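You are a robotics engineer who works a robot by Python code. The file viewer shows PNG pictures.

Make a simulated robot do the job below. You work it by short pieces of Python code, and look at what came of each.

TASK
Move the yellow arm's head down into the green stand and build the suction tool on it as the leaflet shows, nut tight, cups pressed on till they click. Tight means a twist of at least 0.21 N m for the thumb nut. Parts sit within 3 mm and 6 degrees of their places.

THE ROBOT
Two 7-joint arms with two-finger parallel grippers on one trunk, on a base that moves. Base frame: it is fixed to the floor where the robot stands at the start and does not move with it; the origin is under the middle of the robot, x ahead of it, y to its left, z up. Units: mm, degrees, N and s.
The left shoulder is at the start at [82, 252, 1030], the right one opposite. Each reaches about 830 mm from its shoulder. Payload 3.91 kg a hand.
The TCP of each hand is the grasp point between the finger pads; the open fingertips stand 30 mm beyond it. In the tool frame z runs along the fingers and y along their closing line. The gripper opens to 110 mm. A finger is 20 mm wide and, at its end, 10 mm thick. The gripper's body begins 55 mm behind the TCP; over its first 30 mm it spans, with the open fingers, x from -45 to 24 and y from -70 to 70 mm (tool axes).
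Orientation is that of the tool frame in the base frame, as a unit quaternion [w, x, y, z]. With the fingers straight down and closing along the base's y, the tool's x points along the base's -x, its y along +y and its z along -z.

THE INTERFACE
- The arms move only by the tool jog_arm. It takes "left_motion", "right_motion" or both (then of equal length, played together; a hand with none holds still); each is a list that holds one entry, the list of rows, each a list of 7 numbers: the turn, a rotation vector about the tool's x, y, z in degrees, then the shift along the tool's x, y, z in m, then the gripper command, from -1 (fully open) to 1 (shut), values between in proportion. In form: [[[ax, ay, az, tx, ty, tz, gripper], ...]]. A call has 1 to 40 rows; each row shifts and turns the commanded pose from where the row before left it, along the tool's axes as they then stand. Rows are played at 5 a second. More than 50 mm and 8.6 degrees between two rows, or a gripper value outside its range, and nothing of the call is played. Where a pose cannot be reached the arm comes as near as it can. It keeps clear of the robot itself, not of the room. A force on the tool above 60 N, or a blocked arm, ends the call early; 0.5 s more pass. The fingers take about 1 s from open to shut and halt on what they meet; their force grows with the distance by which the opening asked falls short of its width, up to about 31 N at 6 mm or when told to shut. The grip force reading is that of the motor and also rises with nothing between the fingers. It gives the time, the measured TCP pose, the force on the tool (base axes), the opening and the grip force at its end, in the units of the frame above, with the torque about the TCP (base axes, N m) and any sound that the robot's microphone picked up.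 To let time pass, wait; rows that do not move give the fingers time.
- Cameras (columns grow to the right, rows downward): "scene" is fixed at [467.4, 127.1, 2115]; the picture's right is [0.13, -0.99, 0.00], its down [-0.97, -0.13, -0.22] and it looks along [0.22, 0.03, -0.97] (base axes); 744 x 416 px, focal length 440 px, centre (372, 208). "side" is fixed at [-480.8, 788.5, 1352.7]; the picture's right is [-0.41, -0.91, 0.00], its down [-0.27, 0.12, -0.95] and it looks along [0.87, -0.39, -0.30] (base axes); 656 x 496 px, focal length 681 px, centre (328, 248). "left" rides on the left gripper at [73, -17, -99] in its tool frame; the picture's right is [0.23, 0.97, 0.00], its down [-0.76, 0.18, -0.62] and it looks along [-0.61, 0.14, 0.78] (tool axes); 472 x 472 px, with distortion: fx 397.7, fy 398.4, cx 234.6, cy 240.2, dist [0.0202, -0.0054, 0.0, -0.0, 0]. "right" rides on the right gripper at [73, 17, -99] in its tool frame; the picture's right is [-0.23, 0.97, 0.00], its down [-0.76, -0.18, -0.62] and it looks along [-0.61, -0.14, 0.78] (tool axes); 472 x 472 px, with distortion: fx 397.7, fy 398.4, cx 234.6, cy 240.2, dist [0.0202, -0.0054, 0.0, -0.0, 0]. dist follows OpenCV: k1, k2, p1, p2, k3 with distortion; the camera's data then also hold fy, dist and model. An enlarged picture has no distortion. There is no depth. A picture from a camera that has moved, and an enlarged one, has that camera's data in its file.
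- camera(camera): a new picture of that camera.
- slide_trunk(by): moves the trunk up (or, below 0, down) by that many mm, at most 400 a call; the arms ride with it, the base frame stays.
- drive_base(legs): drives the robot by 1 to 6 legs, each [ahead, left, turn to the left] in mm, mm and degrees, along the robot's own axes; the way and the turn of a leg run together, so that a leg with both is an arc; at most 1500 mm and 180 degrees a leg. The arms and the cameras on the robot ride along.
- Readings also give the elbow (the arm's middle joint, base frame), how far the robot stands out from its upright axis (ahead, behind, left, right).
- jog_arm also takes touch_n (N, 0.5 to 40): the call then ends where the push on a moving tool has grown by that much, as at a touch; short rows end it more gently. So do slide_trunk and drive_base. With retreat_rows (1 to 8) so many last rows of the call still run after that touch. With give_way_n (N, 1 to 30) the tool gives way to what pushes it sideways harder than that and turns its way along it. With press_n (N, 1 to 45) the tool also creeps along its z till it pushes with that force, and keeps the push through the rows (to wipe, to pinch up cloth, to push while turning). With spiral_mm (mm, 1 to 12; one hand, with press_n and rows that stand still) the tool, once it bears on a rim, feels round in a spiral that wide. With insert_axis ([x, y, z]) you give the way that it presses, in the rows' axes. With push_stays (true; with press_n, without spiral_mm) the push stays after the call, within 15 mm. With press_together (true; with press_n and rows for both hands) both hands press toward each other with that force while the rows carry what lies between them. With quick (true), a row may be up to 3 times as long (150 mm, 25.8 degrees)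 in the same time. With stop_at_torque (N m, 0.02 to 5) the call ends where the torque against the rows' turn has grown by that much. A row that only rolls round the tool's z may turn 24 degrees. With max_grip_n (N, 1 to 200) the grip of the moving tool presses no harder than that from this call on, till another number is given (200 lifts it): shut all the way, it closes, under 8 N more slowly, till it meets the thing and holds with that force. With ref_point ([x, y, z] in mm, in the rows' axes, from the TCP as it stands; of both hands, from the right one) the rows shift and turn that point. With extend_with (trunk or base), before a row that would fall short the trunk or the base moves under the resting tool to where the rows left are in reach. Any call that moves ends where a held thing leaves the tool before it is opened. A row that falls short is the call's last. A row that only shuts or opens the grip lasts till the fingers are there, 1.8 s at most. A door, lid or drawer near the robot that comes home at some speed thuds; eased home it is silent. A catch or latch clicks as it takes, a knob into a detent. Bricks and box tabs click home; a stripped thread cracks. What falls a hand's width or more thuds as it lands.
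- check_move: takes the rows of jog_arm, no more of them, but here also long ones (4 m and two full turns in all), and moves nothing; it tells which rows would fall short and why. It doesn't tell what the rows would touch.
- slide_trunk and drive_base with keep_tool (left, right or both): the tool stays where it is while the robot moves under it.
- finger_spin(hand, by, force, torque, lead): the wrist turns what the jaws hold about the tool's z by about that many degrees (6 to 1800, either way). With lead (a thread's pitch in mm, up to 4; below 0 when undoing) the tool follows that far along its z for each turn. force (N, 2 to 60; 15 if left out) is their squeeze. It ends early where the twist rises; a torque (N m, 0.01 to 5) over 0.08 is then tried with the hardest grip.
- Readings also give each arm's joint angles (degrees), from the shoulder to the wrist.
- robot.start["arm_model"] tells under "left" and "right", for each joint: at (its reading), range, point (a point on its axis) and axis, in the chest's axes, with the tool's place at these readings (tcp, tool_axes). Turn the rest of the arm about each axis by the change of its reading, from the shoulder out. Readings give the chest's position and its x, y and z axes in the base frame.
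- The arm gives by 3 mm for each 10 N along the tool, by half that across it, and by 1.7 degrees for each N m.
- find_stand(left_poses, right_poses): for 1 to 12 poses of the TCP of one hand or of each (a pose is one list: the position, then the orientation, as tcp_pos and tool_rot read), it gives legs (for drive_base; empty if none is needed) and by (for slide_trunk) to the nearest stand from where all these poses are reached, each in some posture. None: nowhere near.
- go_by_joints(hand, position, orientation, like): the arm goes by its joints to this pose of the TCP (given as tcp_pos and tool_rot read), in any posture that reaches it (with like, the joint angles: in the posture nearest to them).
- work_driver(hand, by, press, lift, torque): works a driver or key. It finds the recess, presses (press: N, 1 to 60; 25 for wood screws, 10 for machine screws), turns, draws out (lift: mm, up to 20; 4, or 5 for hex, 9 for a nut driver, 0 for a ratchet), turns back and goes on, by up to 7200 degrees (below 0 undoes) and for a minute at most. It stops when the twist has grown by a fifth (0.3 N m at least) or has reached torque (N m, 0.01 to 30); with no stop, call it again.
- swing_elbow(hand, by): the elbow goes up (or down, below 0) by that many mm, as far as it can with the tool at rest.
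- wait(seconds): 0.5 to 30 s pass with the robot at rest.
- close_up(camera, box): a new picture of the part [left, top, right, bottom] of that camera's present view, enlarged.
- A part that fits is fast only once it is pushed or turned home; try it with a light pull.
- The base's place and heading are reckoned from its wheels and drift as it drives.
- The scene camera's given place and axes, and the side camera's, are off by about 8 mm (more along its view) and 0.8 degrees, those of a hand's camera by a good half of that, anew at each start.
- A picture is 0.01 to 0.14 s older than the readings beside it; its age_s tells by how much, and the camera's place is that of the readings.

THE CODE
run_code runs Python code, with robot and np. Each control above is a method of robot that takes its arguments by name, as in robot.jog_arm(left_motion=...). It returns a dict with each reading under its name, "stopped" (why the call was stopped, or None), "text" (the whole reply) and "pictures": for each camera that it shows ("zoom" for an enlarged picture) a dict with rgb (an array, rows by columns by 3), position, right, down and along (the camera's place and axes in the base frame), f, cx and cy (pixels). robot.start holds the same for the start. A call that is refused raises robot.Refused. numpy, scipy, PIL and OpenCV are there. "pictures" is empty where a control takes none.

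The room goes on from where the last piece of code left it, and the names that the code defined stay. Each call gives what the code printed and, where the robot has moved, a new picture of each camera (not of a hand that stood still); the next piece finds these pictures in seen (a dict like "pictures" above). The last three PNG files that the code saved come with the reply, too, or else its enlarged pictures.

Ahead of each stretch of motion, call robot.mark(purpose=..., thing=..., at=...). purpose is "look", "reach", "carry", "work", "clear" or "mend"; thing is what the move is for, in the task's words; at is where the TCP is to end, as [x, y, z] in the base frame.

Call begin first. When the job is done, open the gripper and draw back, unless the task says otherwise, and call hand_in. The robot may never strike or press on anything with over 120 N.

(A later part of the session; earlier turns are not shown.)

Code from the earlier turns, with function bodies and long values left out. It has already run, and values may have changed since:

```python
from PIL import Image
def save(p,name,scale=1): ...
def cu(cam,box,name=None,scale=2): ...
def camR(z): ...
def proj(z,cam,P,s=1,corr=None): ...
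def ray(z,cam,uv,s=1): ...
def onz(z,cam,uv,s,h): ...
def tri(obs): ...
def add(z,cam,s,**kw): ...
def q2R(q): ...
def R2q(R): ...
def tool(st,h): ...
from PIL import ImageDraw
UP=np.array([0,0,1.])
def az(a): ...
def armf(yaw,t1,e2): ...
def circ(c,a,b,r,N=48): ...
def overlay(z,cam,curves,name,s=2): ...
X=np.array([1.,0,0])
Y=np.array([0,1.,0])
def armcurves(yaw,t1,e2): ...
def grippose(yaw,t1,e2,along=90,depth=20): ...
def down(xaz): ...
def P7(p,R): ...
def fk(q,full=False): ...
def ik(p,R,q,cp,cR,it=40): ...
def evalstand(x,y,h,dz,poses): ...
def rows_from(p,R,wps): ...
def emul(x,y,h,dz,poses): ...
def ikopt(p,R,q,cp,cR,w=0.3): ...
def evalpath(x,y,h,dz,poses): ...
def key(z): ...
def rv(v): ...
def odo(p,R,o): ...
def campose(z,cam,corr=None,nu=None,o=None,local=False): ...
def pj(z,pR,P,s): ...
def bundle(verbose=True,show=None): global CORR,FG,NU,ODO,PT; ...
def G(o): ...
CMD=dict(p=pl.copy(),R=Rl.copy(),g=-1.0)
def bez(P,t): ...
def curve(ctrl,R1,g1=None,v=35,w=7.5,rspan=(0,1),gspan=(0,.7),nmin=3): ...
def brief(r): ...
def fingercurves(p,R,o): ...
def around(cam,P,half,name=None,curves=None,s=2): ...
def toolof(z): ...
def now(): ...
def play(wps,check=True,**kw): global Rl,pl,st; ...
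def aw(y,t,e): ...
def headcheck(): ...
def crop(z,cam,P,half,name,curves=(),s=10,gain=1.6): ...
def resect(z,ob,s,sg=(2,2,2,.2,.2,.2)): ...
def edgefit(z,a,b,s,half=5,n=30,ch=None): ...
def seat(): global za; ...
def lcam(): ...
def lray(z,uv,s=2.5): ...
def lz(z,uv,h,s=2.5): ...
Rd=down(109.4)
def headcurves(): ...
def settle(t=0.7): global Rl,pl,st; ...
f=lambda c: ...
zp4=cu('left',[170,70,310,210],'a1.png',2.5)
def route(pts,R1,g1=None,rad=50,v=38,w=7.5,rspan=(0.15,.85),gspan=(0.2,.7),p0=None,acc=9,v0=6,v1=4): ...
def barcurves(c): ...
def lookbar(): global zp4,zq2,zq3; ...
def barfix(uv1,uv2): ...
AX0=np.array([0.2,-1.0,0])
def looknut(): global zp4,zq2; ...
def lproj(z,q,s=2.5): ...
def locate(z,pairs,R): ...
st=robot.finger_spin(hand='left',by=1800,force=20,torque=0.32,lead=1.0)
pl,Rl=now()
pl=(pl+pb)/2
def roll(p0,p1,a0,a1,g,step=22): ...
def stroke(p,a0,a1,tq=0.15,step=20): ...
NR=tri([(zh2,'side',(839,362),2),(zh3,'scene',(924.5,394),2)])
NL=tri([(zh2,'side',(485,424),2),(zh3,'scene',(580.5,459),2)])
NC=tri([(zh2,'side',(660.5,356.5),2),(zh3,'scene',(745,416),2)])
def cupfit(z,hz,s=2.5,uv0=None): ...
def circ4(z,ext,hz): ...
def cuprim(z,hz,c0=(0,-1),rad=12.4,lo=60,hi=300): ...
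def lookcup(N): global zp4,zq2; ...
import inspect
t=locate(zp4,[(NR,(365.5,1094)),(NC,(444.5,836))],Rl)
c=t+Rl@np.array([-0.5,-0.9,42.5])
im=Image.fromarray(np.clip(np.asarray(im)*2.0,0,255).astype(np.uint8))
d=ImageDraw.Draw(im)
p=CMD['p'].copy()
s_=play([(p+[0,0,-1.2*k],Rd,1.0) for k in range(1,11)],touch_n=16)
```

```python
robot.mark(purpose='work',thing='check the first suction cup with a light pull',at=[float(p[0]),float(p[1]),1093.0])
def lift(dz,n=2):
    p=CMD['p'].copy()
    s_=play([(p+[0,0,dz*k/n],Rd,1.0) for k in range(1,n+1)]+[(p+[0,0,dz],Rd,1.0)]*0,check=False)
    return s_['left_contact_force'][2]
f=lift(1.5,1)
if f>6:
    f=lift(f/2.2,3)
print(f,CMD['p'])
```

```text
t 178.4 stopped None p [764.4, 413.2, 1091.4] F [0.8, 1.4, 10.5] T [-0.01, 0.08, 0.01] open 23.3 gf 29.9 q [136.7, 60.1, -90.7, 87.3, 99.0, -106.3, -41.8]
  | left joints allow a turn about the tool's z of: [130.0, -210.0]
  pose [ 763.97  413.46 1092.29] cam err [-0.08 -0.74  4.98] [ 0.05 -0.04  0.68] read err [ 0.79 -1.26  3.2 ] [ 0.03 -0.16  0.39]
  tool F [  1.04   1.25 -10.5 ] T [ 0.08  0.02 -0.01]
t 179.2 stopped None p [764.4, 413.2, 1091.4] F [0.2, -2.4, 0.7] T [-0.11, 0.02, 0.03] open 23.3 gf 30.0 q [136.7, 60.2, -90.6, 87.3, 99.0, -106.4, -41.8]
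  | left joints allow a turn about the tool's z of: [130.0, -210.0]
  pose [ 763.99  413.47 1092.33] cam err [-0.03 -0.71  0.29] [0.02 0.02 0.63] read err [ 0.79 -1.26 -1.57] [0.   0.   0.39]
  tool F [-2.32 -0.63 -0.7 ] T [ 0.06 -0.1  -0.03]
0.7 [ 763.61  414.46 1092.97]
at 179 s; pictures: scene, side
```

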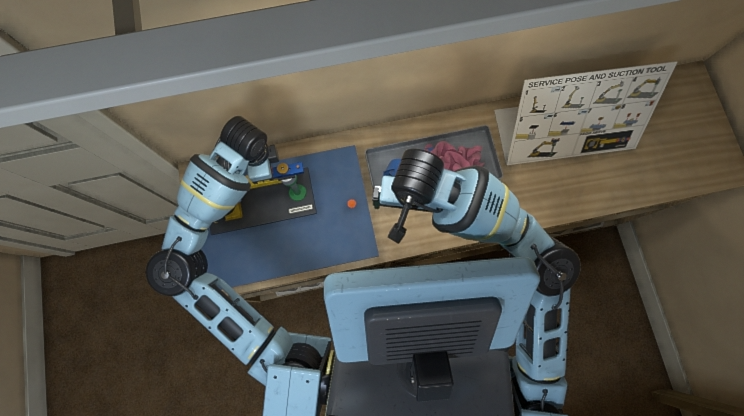

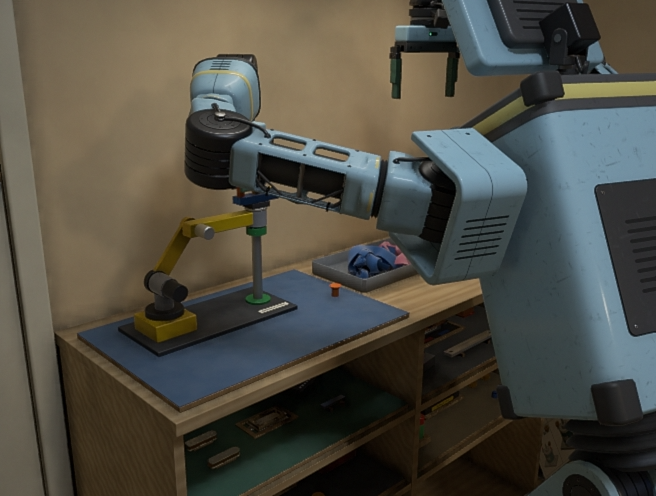

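```python
f=lift(1.4,2); lookcup(NL)
zc=around('scene',PT['cupR'],35,'a3.png',[circ(PT['cupR'],12.4)] if True else None)
```

```text
t 179.8 stopped None p [764.5, 413.3, 1091.5] F [0.3, -3.6, -3.8] T [-0.06, -0.05, 0.02] open 23.3 gf 30.1 q [136.7, 60.2, -90.5, 87.3, 99.0, -106.5, -41.8]
  | left joints allow a turn about the tool's z of: [130.0, -210.0]
  pose [ 764.06  413.56 1092.38] cam err [ 0.01 -0.64 -1.12] [-0.    0.06  0.64] read err [ 0.89 -1.16 -2.87] [0.   0.   0.39]
  tool F [-3.49 -0.94  3.8 ] T [-0.03 -0.07 -0.02]
(227, 148)
Traceback (most recent call last):
  File "code79", line 2, in <module>
    zc=around('scene',PT['cupR'],35,'a3.png',[circ(PT['cupR'],12.4)] if True else None)
                                              ~~~~^^^^^^^^^^^^^^^^^
TypeError: circ() missing 2 required positional arguments: 'b' and 'r'
at 180 s; pictures: scene, side, a1.png, a2.png
```

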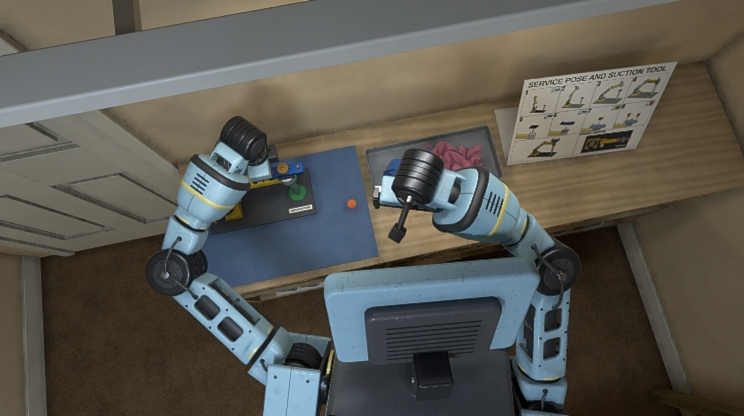

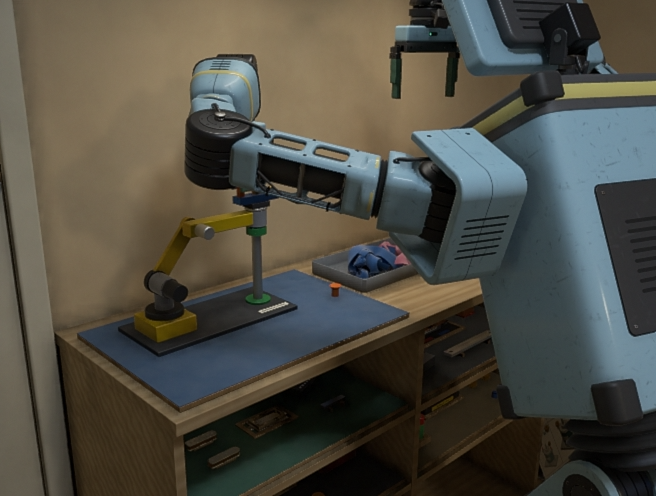

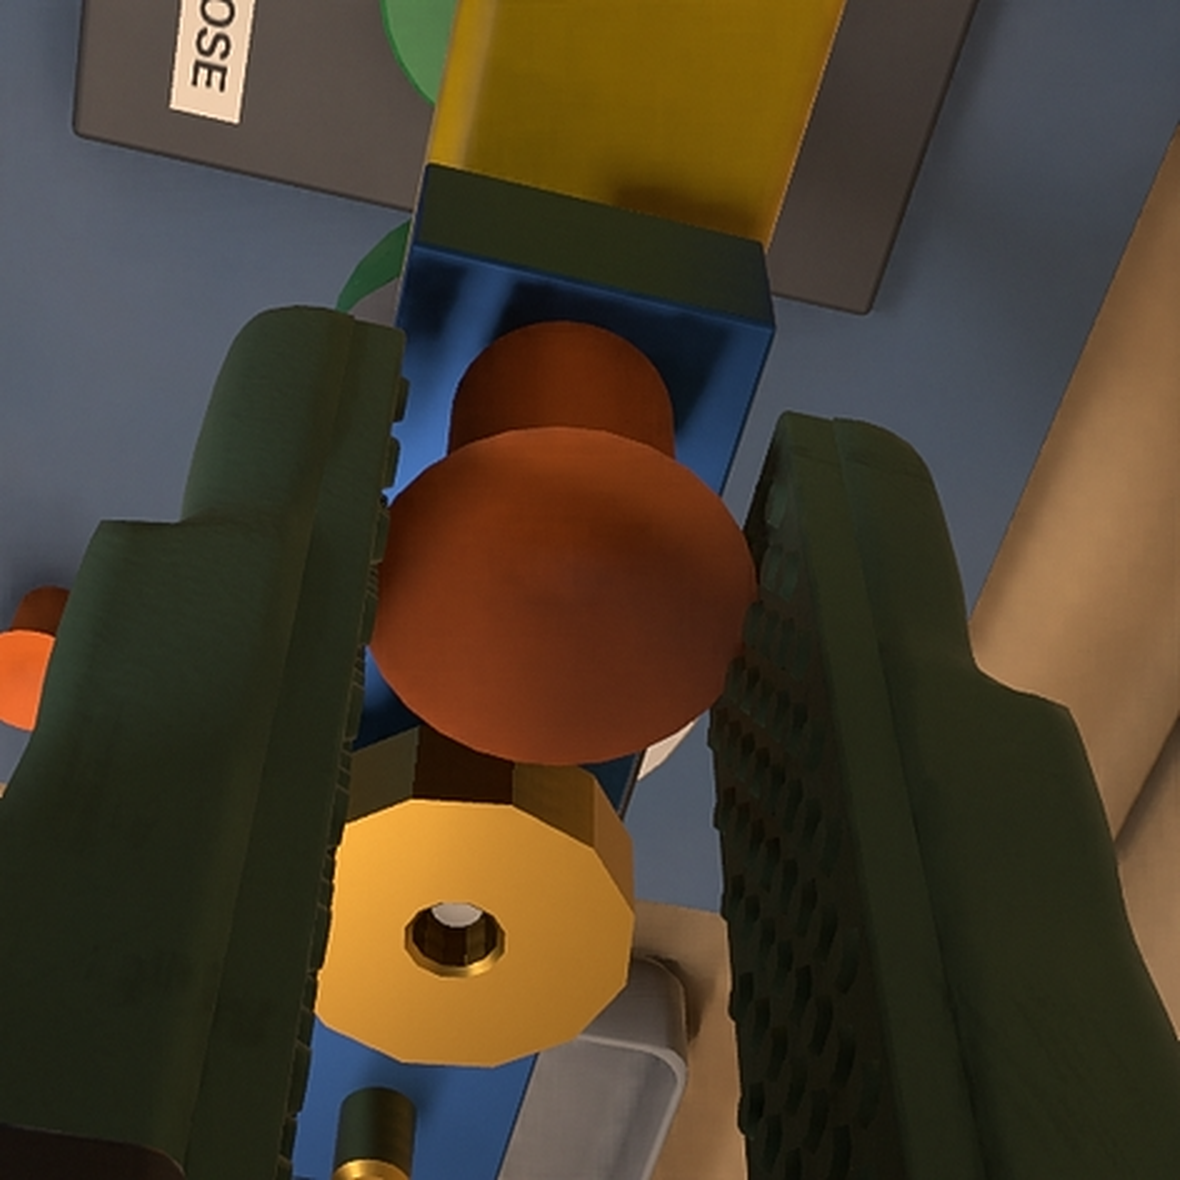

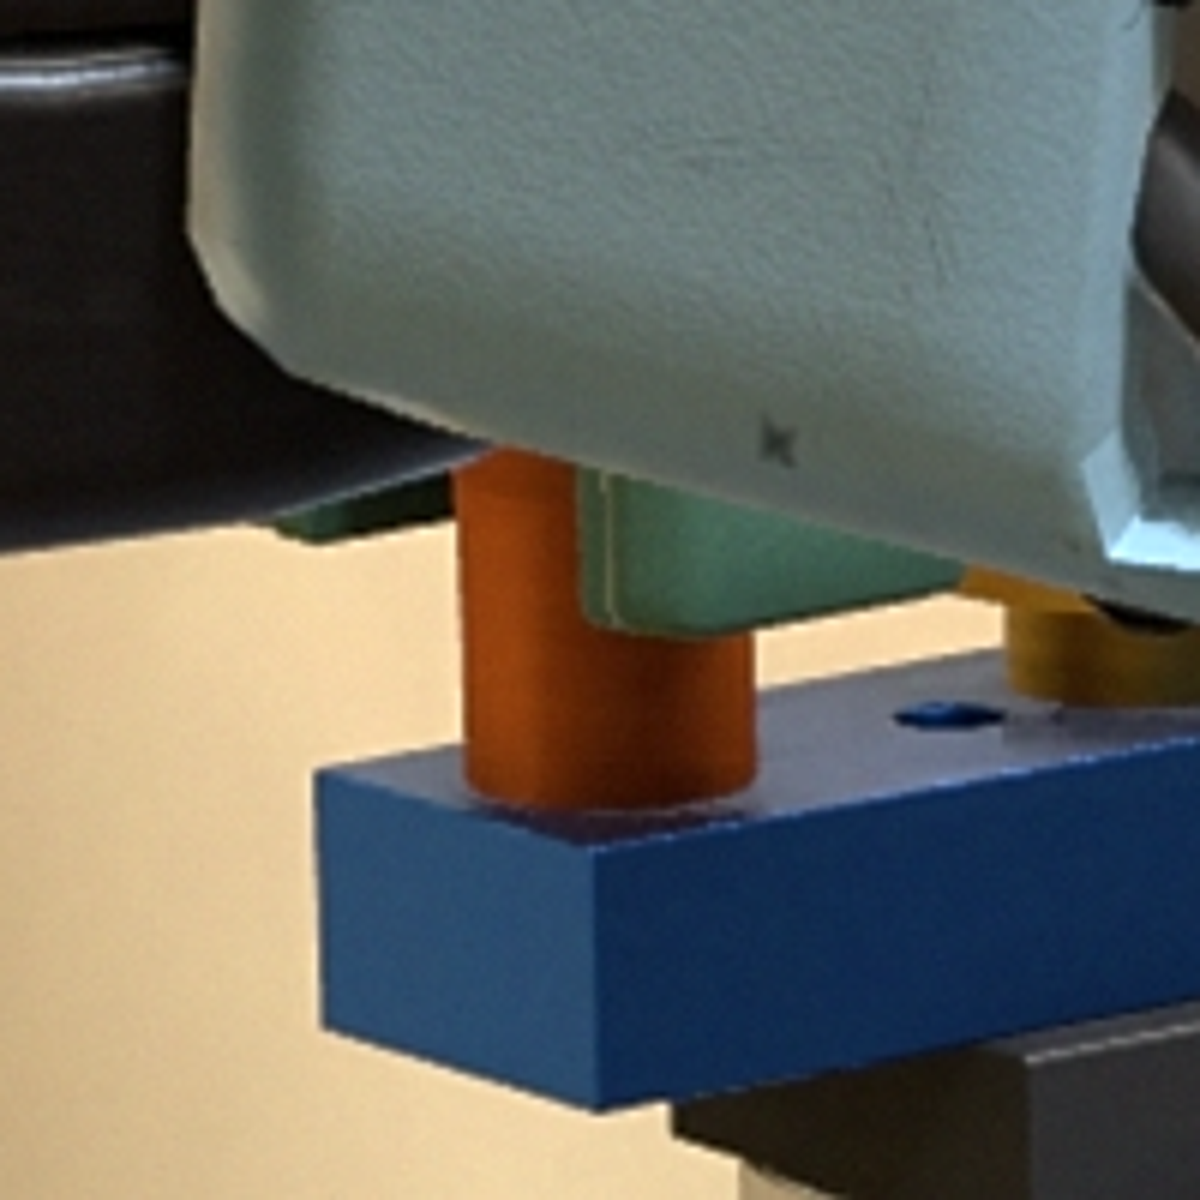

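```python
import types
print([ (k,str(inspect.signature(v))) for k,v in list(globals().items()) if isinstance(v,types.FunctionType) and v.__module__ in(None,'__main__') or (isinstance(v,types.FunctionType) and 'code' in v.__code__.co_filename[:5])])
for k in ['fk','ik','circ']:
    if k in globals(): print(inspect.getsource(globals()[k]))
print(robot.start['arm_model']['left'])
C=np.array(PT['cupR'],float); print(C)
zc=around('scene',C,35,'a1.png',[circ(C,X,Y,12.4)])
zs=around('side',C,42,'a2.png',[circ(C,X,Y,12.4)])
zw=cu('scene',[130,90,480,286],'a3.png',2)
```

```text
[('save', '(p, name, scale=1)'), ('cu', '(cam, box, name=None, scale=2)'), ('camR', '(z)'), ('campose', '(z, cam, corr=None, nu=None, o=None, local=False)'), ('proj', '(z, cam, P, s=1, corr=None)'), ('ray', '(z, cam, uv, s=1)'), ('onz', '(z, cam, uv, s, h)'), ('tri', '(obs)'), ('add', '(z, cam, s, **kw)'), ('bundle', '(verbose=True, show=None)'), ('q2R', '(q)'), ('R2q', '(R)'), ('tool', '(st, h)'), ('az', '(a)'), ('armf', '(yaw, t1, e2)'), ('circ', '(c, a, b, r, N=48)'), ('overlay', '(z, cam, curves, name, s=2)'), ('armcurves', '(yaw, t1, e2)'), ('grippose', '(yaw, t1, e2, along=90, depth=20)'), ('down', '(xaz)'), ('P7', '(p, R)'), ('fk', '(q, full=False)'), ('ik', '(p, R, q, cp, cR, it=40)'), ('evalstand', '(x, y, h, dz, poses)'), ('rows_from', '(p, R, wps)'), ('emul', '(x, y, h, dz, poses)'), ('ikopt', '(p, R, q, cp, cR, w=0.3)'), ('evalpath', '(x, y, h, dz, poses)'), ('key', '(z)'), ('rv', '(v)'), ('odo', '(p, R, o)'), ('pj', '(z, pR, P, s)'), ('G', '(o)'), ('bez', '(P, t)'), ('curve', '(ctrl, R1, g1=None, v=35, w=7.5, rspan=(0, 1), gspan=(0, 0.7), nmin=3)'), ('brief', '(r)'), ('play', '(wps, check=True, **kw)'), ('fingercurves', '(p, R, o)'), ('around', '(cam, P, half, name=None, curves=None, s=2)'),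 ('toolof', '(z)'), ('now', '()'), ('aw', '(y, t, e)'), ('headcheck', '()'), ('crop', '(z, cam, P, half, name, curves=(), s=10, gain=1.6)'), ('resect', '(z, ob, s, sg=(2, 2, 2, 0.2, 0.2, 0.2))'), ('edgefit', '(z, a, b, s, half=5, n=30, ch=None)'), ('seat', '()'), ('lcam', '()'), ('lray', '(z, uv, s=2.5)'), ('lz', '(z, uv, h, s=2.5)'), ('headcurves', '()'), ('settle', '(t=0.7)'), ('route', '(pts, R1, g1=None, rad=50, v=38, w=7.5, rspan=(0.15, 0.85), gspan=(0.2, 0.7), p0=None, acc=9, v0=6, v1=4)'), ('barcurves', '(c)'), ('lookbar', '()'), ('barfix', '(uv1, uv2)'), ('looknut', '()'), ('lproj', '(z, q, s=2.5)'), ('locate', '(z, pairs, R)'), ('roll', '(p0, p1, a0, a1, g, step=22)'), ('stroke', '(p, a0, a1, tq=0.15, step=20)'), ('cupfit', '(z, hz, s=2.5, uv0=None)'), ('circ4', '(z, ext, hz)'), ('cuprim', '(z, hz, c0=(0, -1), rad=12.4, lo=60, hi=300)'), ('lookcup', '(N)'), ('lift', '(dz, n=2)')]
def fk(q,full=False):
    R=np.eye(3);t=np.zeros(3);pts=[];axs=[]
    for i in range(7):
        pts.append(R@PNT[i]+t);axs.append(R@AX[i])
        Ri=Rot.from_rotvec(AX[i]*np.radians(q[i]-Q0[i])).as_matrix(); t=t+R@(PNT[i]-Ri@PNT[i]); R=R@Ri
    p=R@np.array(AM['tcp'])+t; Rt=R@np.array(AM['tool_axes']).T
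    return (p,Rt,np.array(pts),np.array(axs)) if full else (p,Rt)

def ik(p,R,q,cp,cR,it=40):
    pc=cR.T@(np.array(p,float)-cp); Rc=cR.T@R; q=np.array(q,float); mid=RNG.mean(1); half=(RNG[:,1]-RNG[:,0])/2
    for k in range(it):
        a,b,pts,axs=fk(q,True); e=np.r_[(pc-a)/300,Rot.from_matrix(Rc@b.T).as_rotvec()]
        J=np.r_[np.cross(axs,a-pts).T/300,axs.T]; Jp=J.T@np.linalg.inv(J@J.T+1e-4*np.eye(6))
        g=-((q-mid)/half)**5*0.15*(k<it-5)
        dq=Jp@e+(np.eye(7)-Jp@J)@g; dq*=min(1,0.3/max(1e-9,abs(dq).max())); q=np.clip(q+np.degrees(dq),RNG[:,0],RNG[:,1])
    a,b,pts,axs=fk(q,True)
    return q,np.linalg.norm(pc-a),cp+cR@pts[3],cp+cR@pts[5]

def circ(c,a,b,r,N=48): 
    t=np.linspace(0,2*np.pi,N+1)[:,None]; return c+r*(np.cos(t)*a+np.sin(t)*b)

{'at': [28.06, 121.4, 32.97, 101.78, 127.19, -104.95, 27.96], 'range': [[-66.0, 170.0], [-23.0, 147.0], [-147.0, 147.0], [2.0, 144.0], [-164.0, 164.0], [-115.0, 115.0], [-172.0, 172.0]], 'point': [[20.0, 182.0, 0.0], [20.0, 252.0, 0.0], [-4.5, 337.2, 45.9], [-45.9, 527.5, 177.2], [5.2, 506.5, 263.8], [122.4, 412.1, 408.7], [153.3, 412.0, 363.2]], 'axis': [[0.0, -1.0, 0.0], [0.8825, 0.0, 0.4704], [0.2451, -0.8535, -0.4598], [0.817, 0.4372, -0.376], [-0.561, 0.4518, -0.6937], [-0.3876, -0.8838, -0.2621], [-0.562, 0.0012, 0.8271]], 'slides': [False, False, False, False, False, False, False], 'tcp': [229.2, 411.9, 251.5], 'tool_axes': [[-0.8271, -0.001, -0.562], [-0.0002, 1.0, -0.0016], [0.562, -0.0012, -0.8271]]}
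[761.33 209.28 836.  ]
at 180 s; pictures: a1.png, a2.png, a3.png
```

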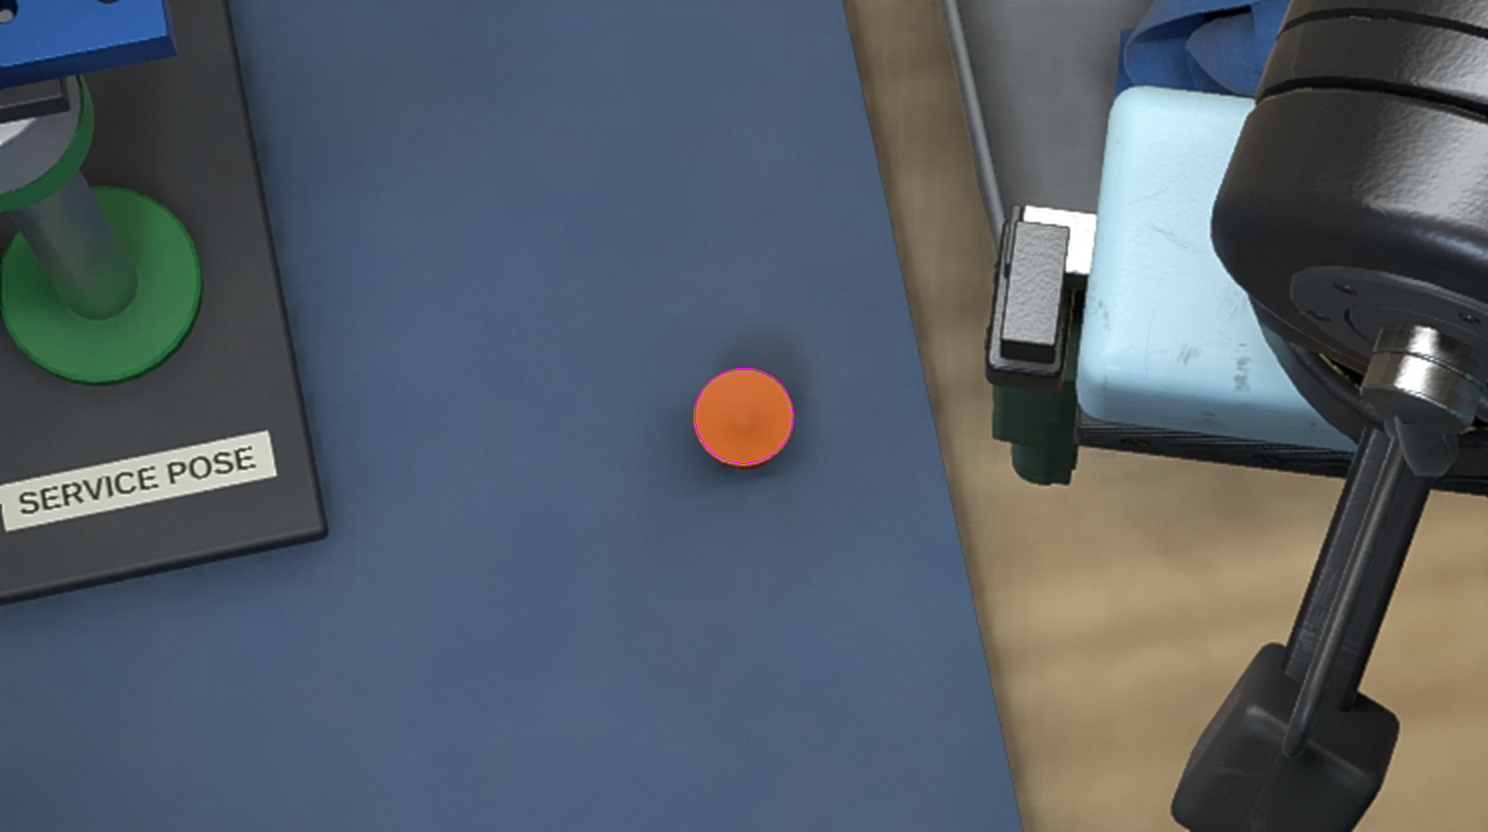

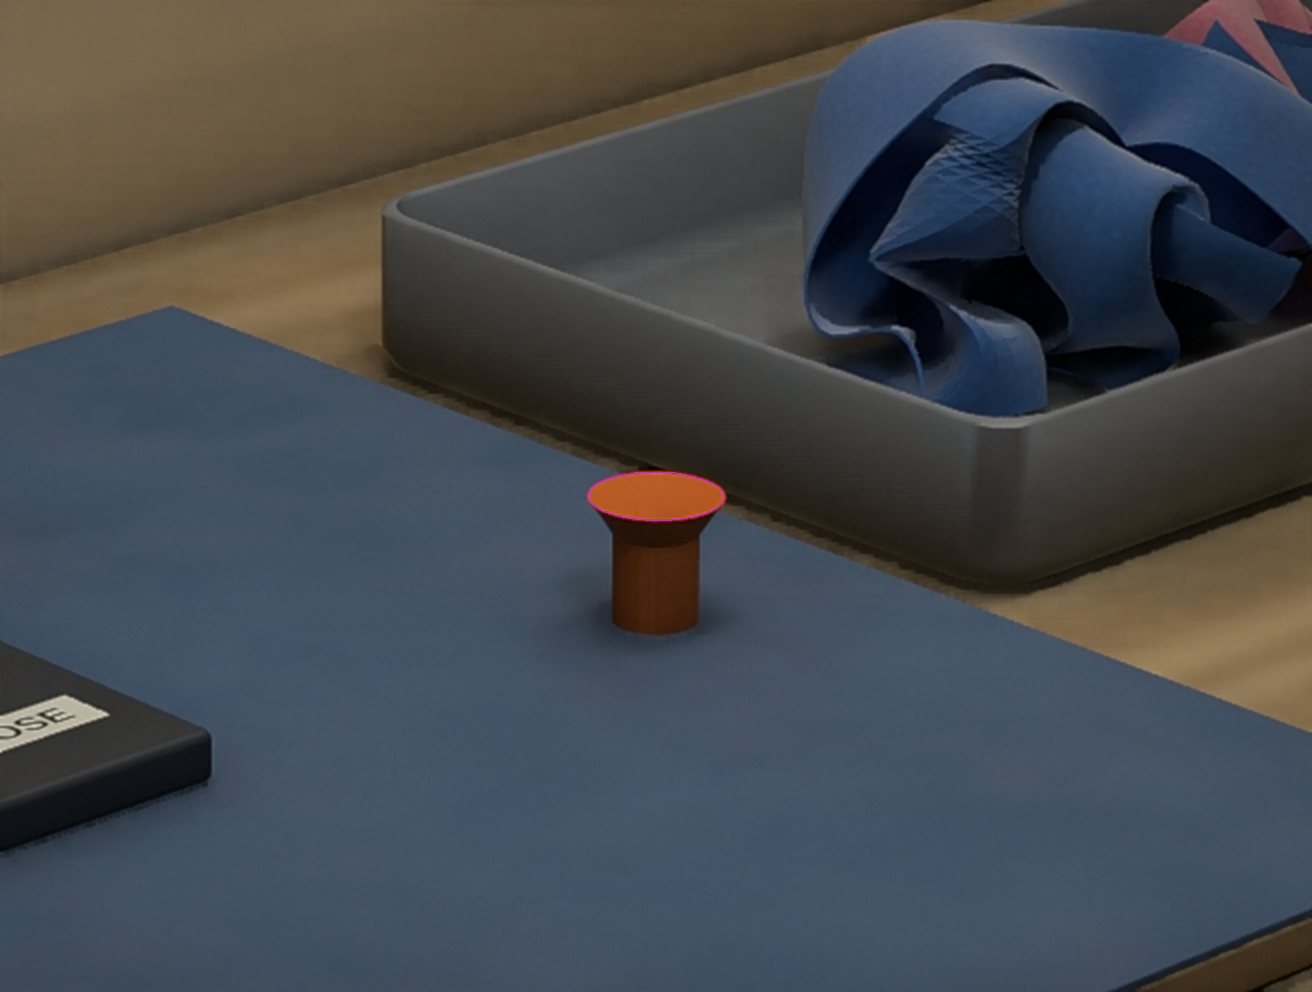

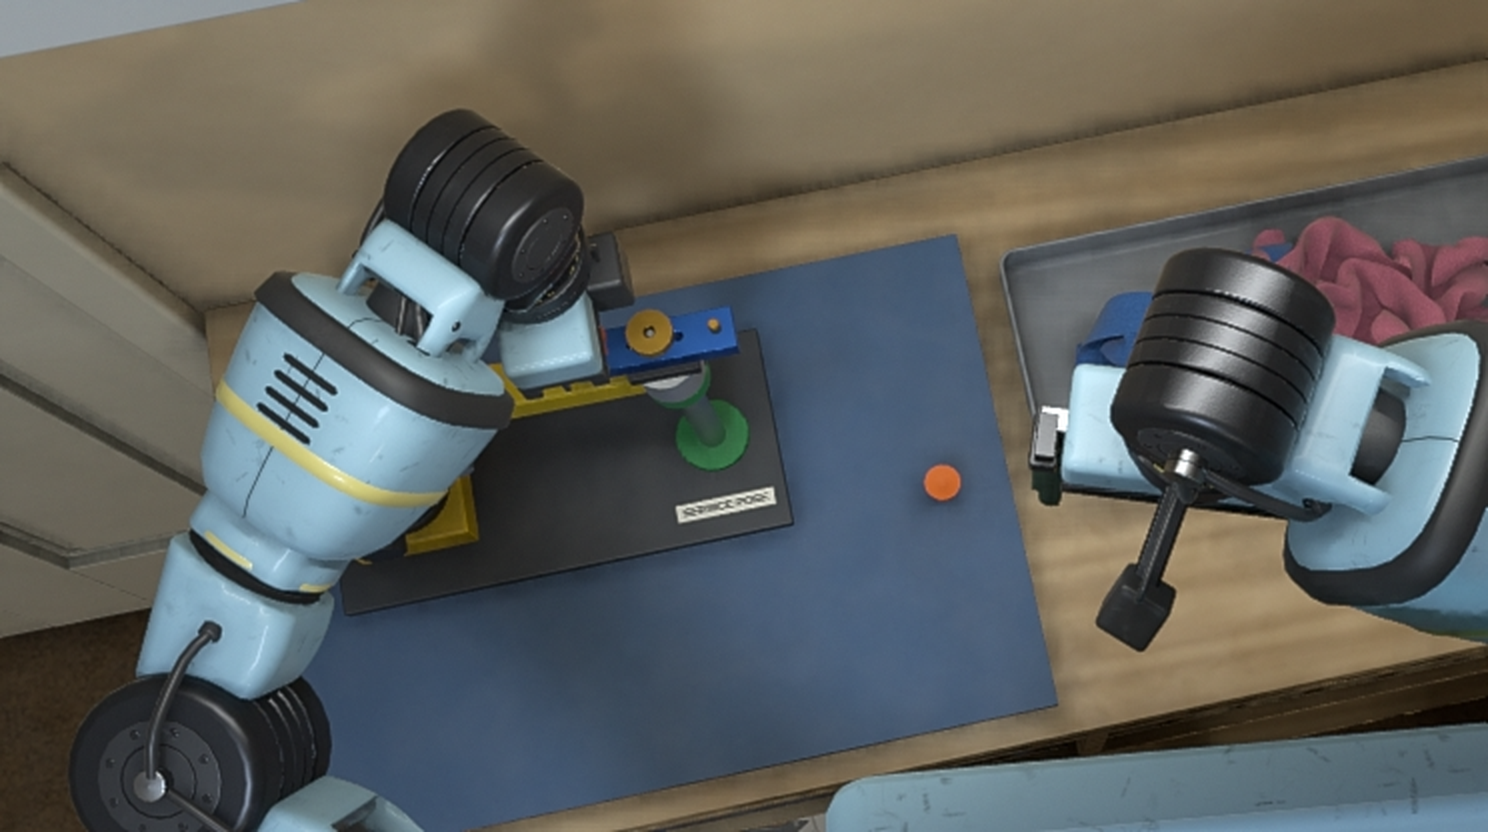

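```python
from scipy.spatial import cKDTree
cp=np.array(st['chest position']); cR=np.array(st['chest axes']).T
q=np.array(st['left_joint angles']); a,b,pts,axs=fk(q,True); W=cp+pts@cR.T; print(W, cp+cR@a)
SH=W[1]; L1=np.linalg.norm(W[3]-W[1]); L2=np.linalg.norm(W[5]-W[3]); print(L1,L2)
u=(NL-NR); u[2]=0; u/=np.linalg.norm(u); v=np.cross(UP,u)
def box(c,ax,lo,hi,stp=4):
    g=np.stack(np.meshgrid(*[np.linspace(l,h,max(2,int((h-l)/stp)+1)) for l,h in zip(lo,hi)]),-1).reshape(-1,3); return c+g@np.array(ax)
def cyl(c,r,z0,z1): return np.concatenate([circ(np.array([c[0],c[1],z]),X,Y,r,24) for z in np.arange(z0,z1+.1,3)])
B0=np.array([NC[0],NC[1],0])
OB=np.concatenate([box(B0,[u,v,UP],[-50,-14,1034],[50,14,1050]),box(B0,[u,v,UP],[-28,-20,1023],[28,20,1034]),cyl(NL,13,1050,1075),cyl(NC,16,1050,1066),cyl(NR,4,1050,1060),cyl(NC,24,960,1023),cyl(NC,12,820,960)])
TO=cKDTree(OB)
rp=np.array(st['right_tcp_pos']); RH=np.concatenate([box(rp,[X,Y,UP],[-12,-75,-30],[12,75,55],6),box(rp,[X,Y,UP],[-26,-78,55],[46,78,110],6),cyl(rp,55,rp[2]+110,rp[2]+240)]); TR=cKDTree(RH)
HP=np.concatenate([box(np.zeros(3),np.eye(3),[-10,-32,-55],[10,32,30],5),box(np.zeros(3),np.eye(3),[-46,-70,-110],[26,70,-55],6)])
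def clear(p,R,cup=False):
    H=p+HP@R.T
    if cup: H=np.r_[H,cyl(p,8,p[2]-42.5,p[2]-30)]
    cam=p+R@np.array([82,-19,-108]); w=p+190*UP
    d=w-SH; D=np.linalg.norm(d); d/=D; al=(L1**2-L2**2+D**2)/(2*D); rr=np.sqrt(max(L1**2-al**2,0)); e1=np.cross(UP,d); e1/=np.linalg.norm(e1); e2=np.cross(d,e1)
    fo=[]
    for ph in np.radians([-30,-15,0,15,30]):
        E=SH+al*d+rr*(np.cos(ph)*e1+np.sin(ph)*e2); f=(E-w)/L2
        fo.append(min(TO.query(w+f*s)[0]-r for s,r in[(0,62),(50,50),(100,75),(140,75),(180,70),(230,55),(290,55)]))
    return [TO.query(H)[0].min(),TO.query(cam)[0]-25,min(fo),TR.query(H)[0].min(),min(TR.query(w)[0]-62,TR.query(w-60*UP)[0]-45)]
for azm,mid in [(109.4,[(764,413,1122),(758,250,1105),(761,209.3,960)]),(140,[(764,413,1122),(758,250,1105),(761,209.3,960)])]:
    wps=route(mid+[(C[0],C[1],884)],down(azm),G(40),rad=[12,70,50])
    print(azm,len(wps))
    for p_,R_,g_ in wps: print(np.round(p_),np.round(clear(p_,R_)))
    print(robot.check_move(left_motion=[rows_from(CMD['p'],CMD['R'],wps)])['text'])
```

```text
[[ 310.33  182.12 1127.58]
 [ 310.25  252.12 1127.59]
 [ 357.02  338.81 1143.84]
 [ 490.91  526.15 1190.1 ]
 [ 586.76  508.27 1222.42]
 [ 763.15  413.29 1281.59]
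 [ 763.1   413.26 1226.59]] [ 763.06  413.3  1091.55]
334.1242930011483 308.5863113529045
109.4 16
[ 764.  414. 1104.] [  0. 131. 102. 209. 213.]
[ 764.  411. 1117.] [ 13. 141. 109. 205. 209.]
[ 763.  396. 1120.] [ 16. 140. 108. 191. 194.]
[ 763.  374. 1118.] [ 20. 133. 103. 168. 172.]
[ 761.  343. 1115.] [ 20. 128.  97. 138. 142.]
[ 760.  307. 1110.] [ 24. 127.  91. 103. 107.]
[ 759.  274. 1098.] [ 37. 124.  81.  76.  78.]
[ 759.  249. 1074.] [ 58. 111.  70.  70.  64.]
[ 759.  233. 1042.] [73. 92. 58. 90. 57.]
[ 760.  223. 1008.] [ 67.  72.  44. 121.  56.]
[761. 215. 974.] [ 73.  57.  35. 153.  66.]
[761. 210. 945.] [ 77.  52.  27. 182.  82.]
[761. 209. 921.] [ 79.  53.  22. 205.  99.]
[761. 209. 903.] [ 81.  56.  19. 223. 113.]
[761. 209. 891.] [ 85.  60.  16. 235. 123.]
[761. 209. 884.] [ 88.  63.  16. 242. 129.]
every row is in reach
140 16
[ 764.  414. 1104.] [  0. 131. 102. 209. 213.]
[ 764.  411. 1117.] [ 13. 141. 109. 205. 209.]
[ 763.  396. 1120.] [ 16. 140. 108. 191. 194.]
[ 763.  374. 1118.] [ 19. 133. 103. 168. 172.]
[ 761.  343. 1115.] [ 20. 129.  97. 136. 142.]
[ 760.  307. 1110.] [ 23. 130.  91. 100. 107.]
[ 759.  274. 1098.] [ 33. 132.  81.  75.  78.]
[ 759.  249. 1074.] [ 51. 124.  70.  73.  64.]
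[ 759.  233. 1042.] [ 58. 113.  58.  95.  57.]
[ 760.  223. 1008.] [ 42.  99.  44. 124.  56.]
[761. 215. 974.] [ 45.  93.  35. 155.  66.]
[761. 210. 945.] [ 46.  96.  27. 183.  82.]
[761. 209. 921.] [ 48.  97.  22. 206.  99.]
[761. 209. 903.] [ 52.  99.  19. 224. 113.]
[761. 209. 891.] [ 58. 102.  16. 236. 123.]
[761. 209. 884.] [ 62. 104.  16. 243. 129.]
every row is in reach
at 180 s; pictures: scene, side
```

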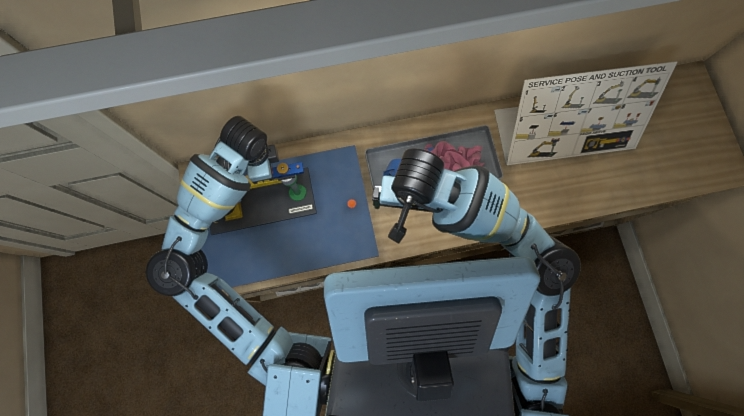

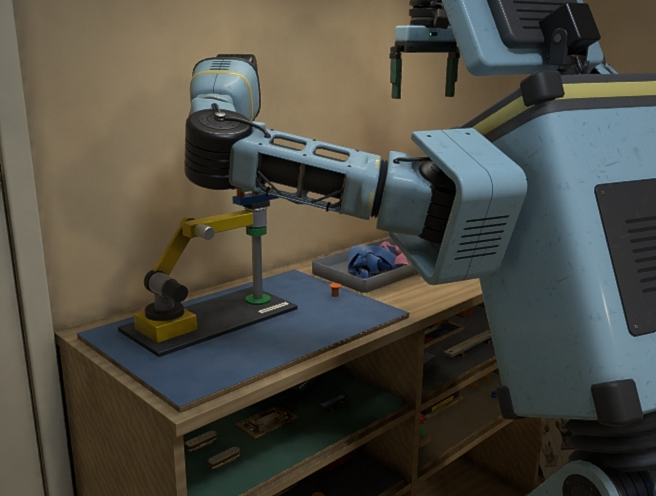

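```python
robot.mark(purpose='clear',thing='let go of the first suction cup',at=[764.0,413.5,1093.0])
play([(CMD['p'].copy(),Rd,G(40))],check=False)
assert st['left_opening']>35
robot.mark(purpose='reach',thing='second suction cup',at=[float(C[0]),float(C[1]),854.0])
play(route([(763.6,414,1123),(758,250,1108),(761.5,209.5,975),(C[0]+.5,C[1]+.5,915)],Rd,G(40),rad=[12,70,40]))
print(st['left_elbow'],st['chest position'],st['right_tcp_pos'],st['right_contact_force'])
def forearm(dz=0):
    cp=np.array(st['chest position']); cR=np.array(st['chest axes']).T; W=cp+fk(np.array(st['left_joint angles']),True)[2]@cR.T; f=(W[3]-W[5])/L2
    return W[3],[round(TO.query(W[5]+f*s+dz*UP)[0]-r) for s,r in[(0,62),(50,50),(100,75),(140,75),(180,70),(230,55),(290,55)]]
print(forearm(),forearm(-30),forearm(-60))
zw=cu('scene',[130,90,480,286],'a3.png',2); zl=around('left',C,70,'a1.png'); zs=cu('side',[150,130,410,327],'a2.png',2)
```

```text
t 180.9 stopped None p [764.5, 413.3, 1091.5] F [-0.4, -0.1, 0.5] T [-0.02, 0.01, 0.0] open 40.0 gf 0.0 q [136.7, 60.1, -90.5, 87.3, 98.9, -106.5, -41.7]
  | left_mean force: [0.08, -0.37, 0.08]
  | left joints allow a turn about the tool's z of: [130.0, -210.0]
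  pose [ 764.05  413.53 1092.4 ] cam err [-0.02 -0.69 -1.08] [0.08 0.04 0.66] read err [ 0.89 -1.16 -2.87] [0.   0.   0.39]
  tool F [ 0.04 -0.41 -0.5 ] T [ 0.02 -0.02  0.  ]
t 184.2 stopped None p [762.5, 207.6, 915.2] F [0.8, -0.7, 0.1] T [-0.01, -0.01, 0.02] open 40.0 gf 0.0 q [119.5, 41.9, -96.4, 100.8, 90.3, -84.8, -11.4]
  | left joints allow a turn about the tool's z of: [160.0, -180.0]
  pose [762.49 207.03 914.98] cam err [ 0.64 -3.33 -0.24] [0.03 0.02 0.62] read err [ 0.67 -2.18  0.2 ] [ 0.09 -0.07  0.39]
  tool F [-0.93  0.51 -0.1 ] T [-0.01 -0.01 -0.02]
[578.5, 453.7, 1133.2] [294.2, 0.4, 1136.2] [671.7, 66.6, 1264.6] [0.1, 0.3, 0.1]
(array([ 578.97,  452.76, 1132.16]), [70, 59, 31, 35, 51, 81, 117]) (array([ 578.97,  452.76, 1132.16]), [61, 46, 16, 25, 40, 73, 110]) (array([ 578.97,  452.76, 1132.16]), [59, 42, 10, 18, 36, 70, 103])
at 184 s; pictures: scene, left, side, a3.png, a1.png, a2.png
```

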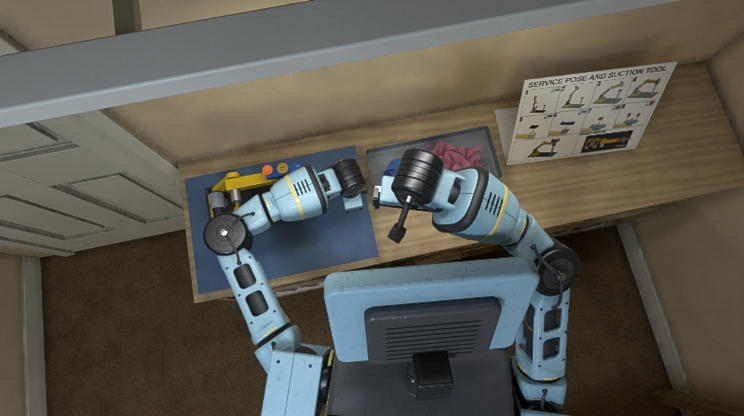

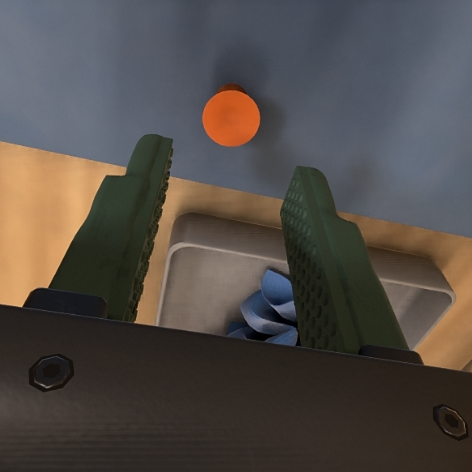

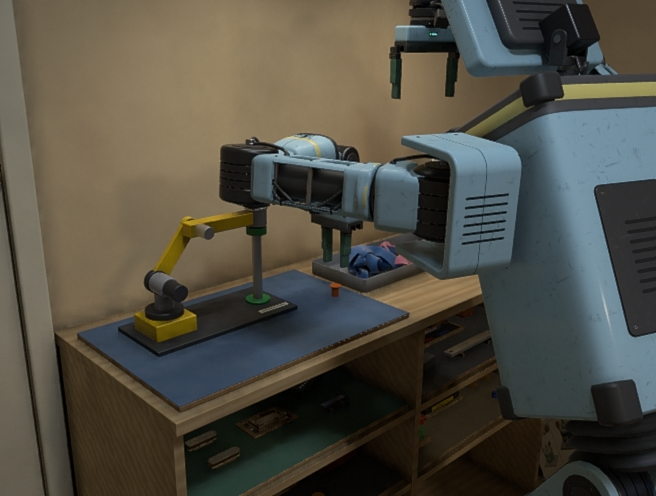

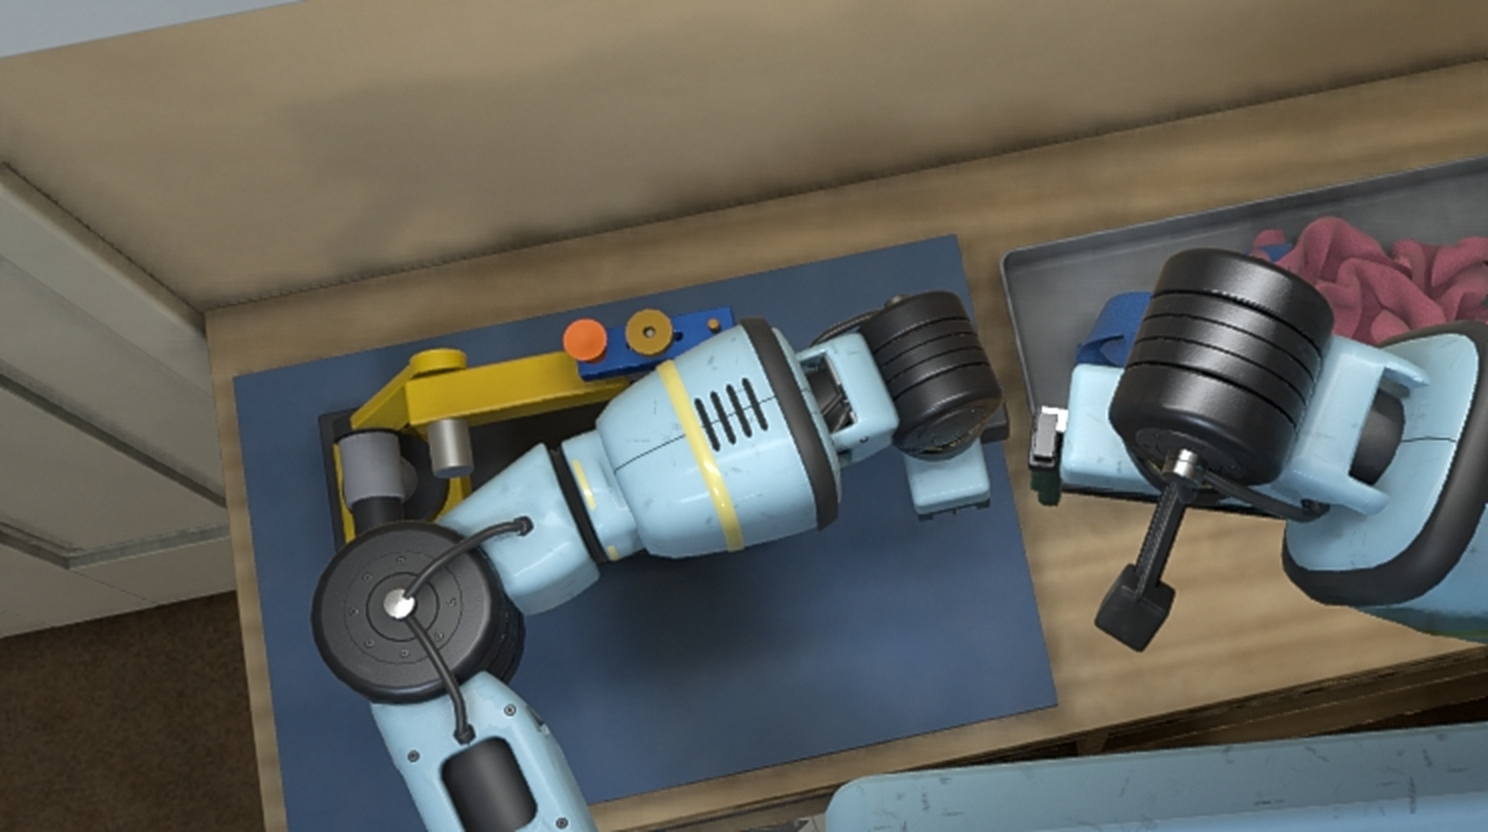

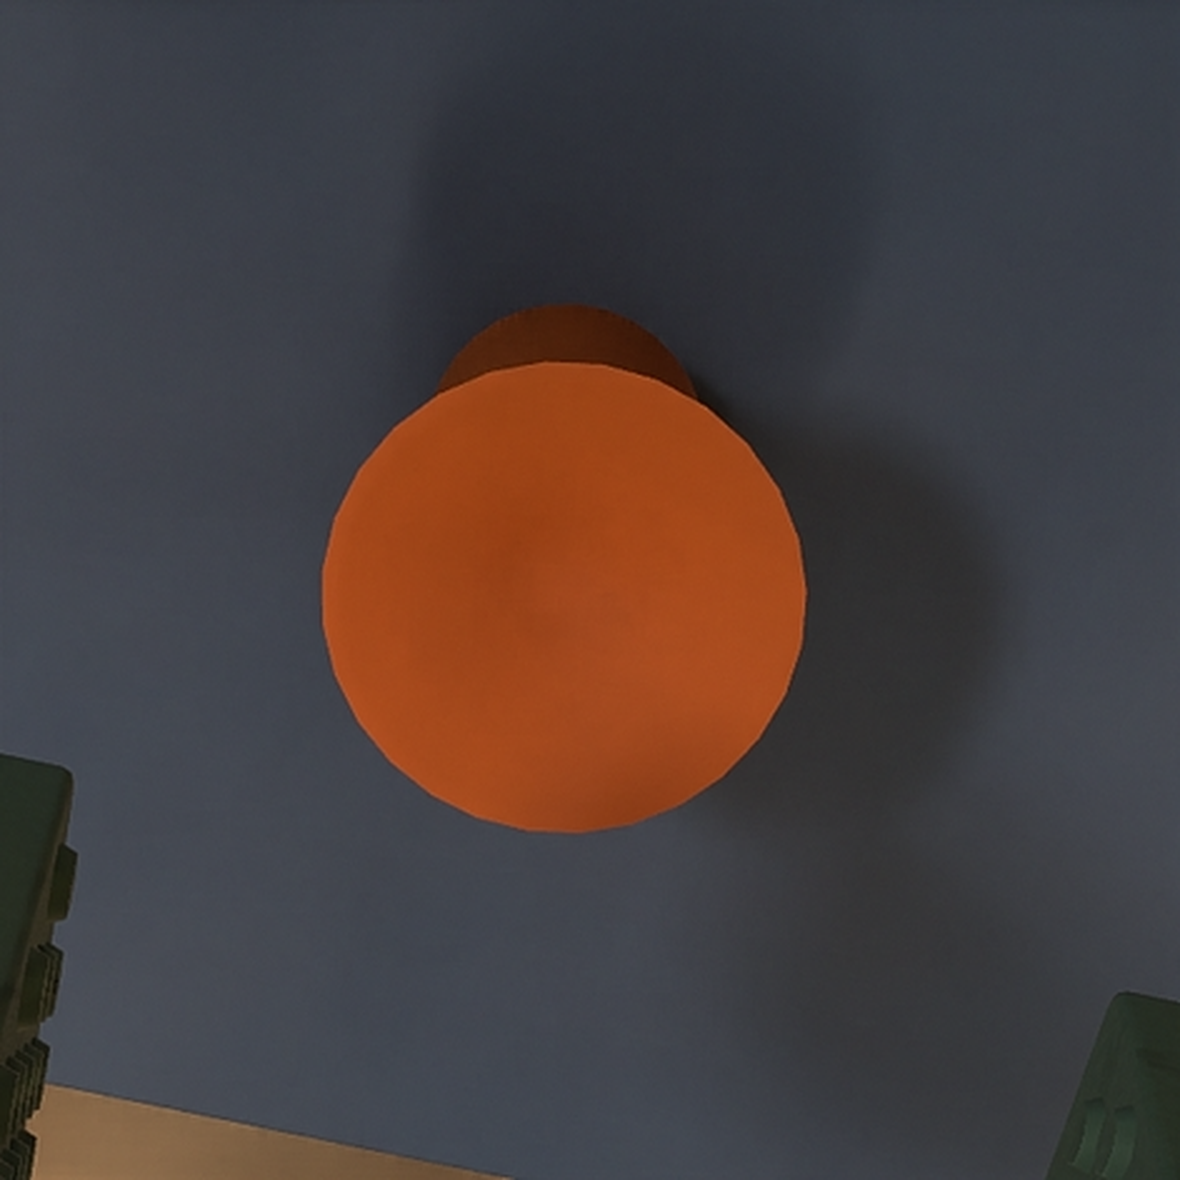

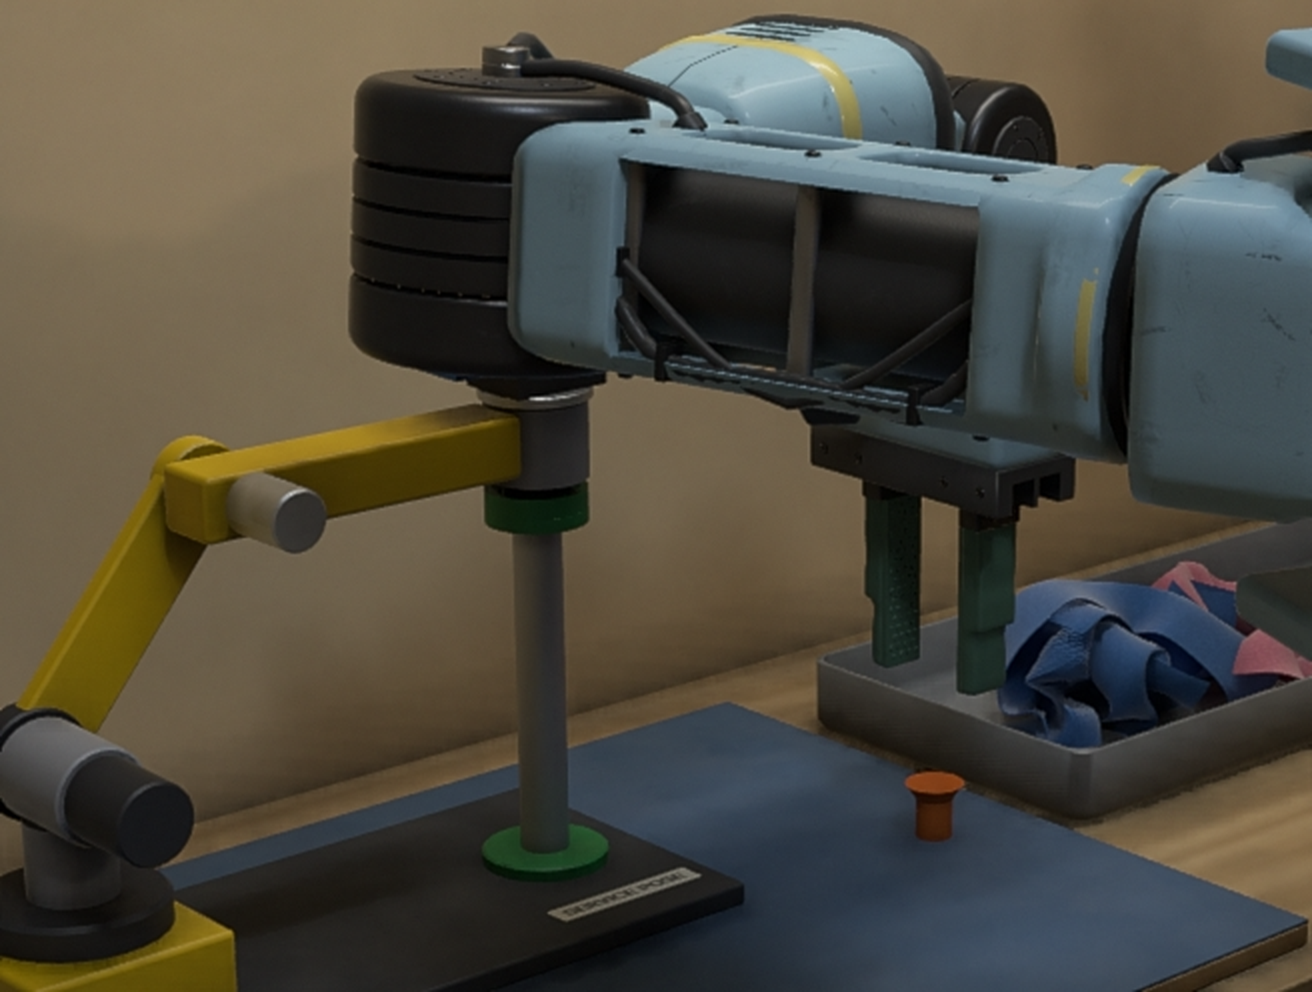

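```python
for uv,h in [((752,319),1114),((735,322),1115),((700,342),1117),((665,362),1119),((620,395),1122),((830,325),1105)]:
    P=onz(zw,'scene',uv,2,h); print(np.round(P), [round(TO.query(np.array([P[0],P[1],z]))[0]) for z in(1070,1050,1030,1000)])
hz=pl[2]-836
e,sd=cuprim(zl,hz,c0=(2.5,-0.5),lo=0,hi=352); print(e,sd, pl+Rl@np.array([e[0],e[1],hz]))
print('shift',Rl@np.array([e[0]-AX0[0],e[1]-AX0[1],0]))
zr=robot.camera(camera='right')['pictures']['right']; save(zr,'a1.png',2)
```

```text
[ 776.  310. 1114.] [26, 17, 17, 38]
[ 773.  319. 1115.] [22, 10, 10, 35]
[ 758.  336. 1117.] [26, 17, 12, 22]
[ 743.  353. 1119.] [26, 25, 19, 18]
[ 720.  374. 1122.] [40, 38, 33, 32]
[ 781.  267. 1105.] [63, 60, 60, 69]
[ 1.52 -1.08 12.68] 0.7330376563993479 [760.99 208.17 836.  ]
shift [-0.52  1.22  0.  ]
at 184 s; pictures: a1.png
```

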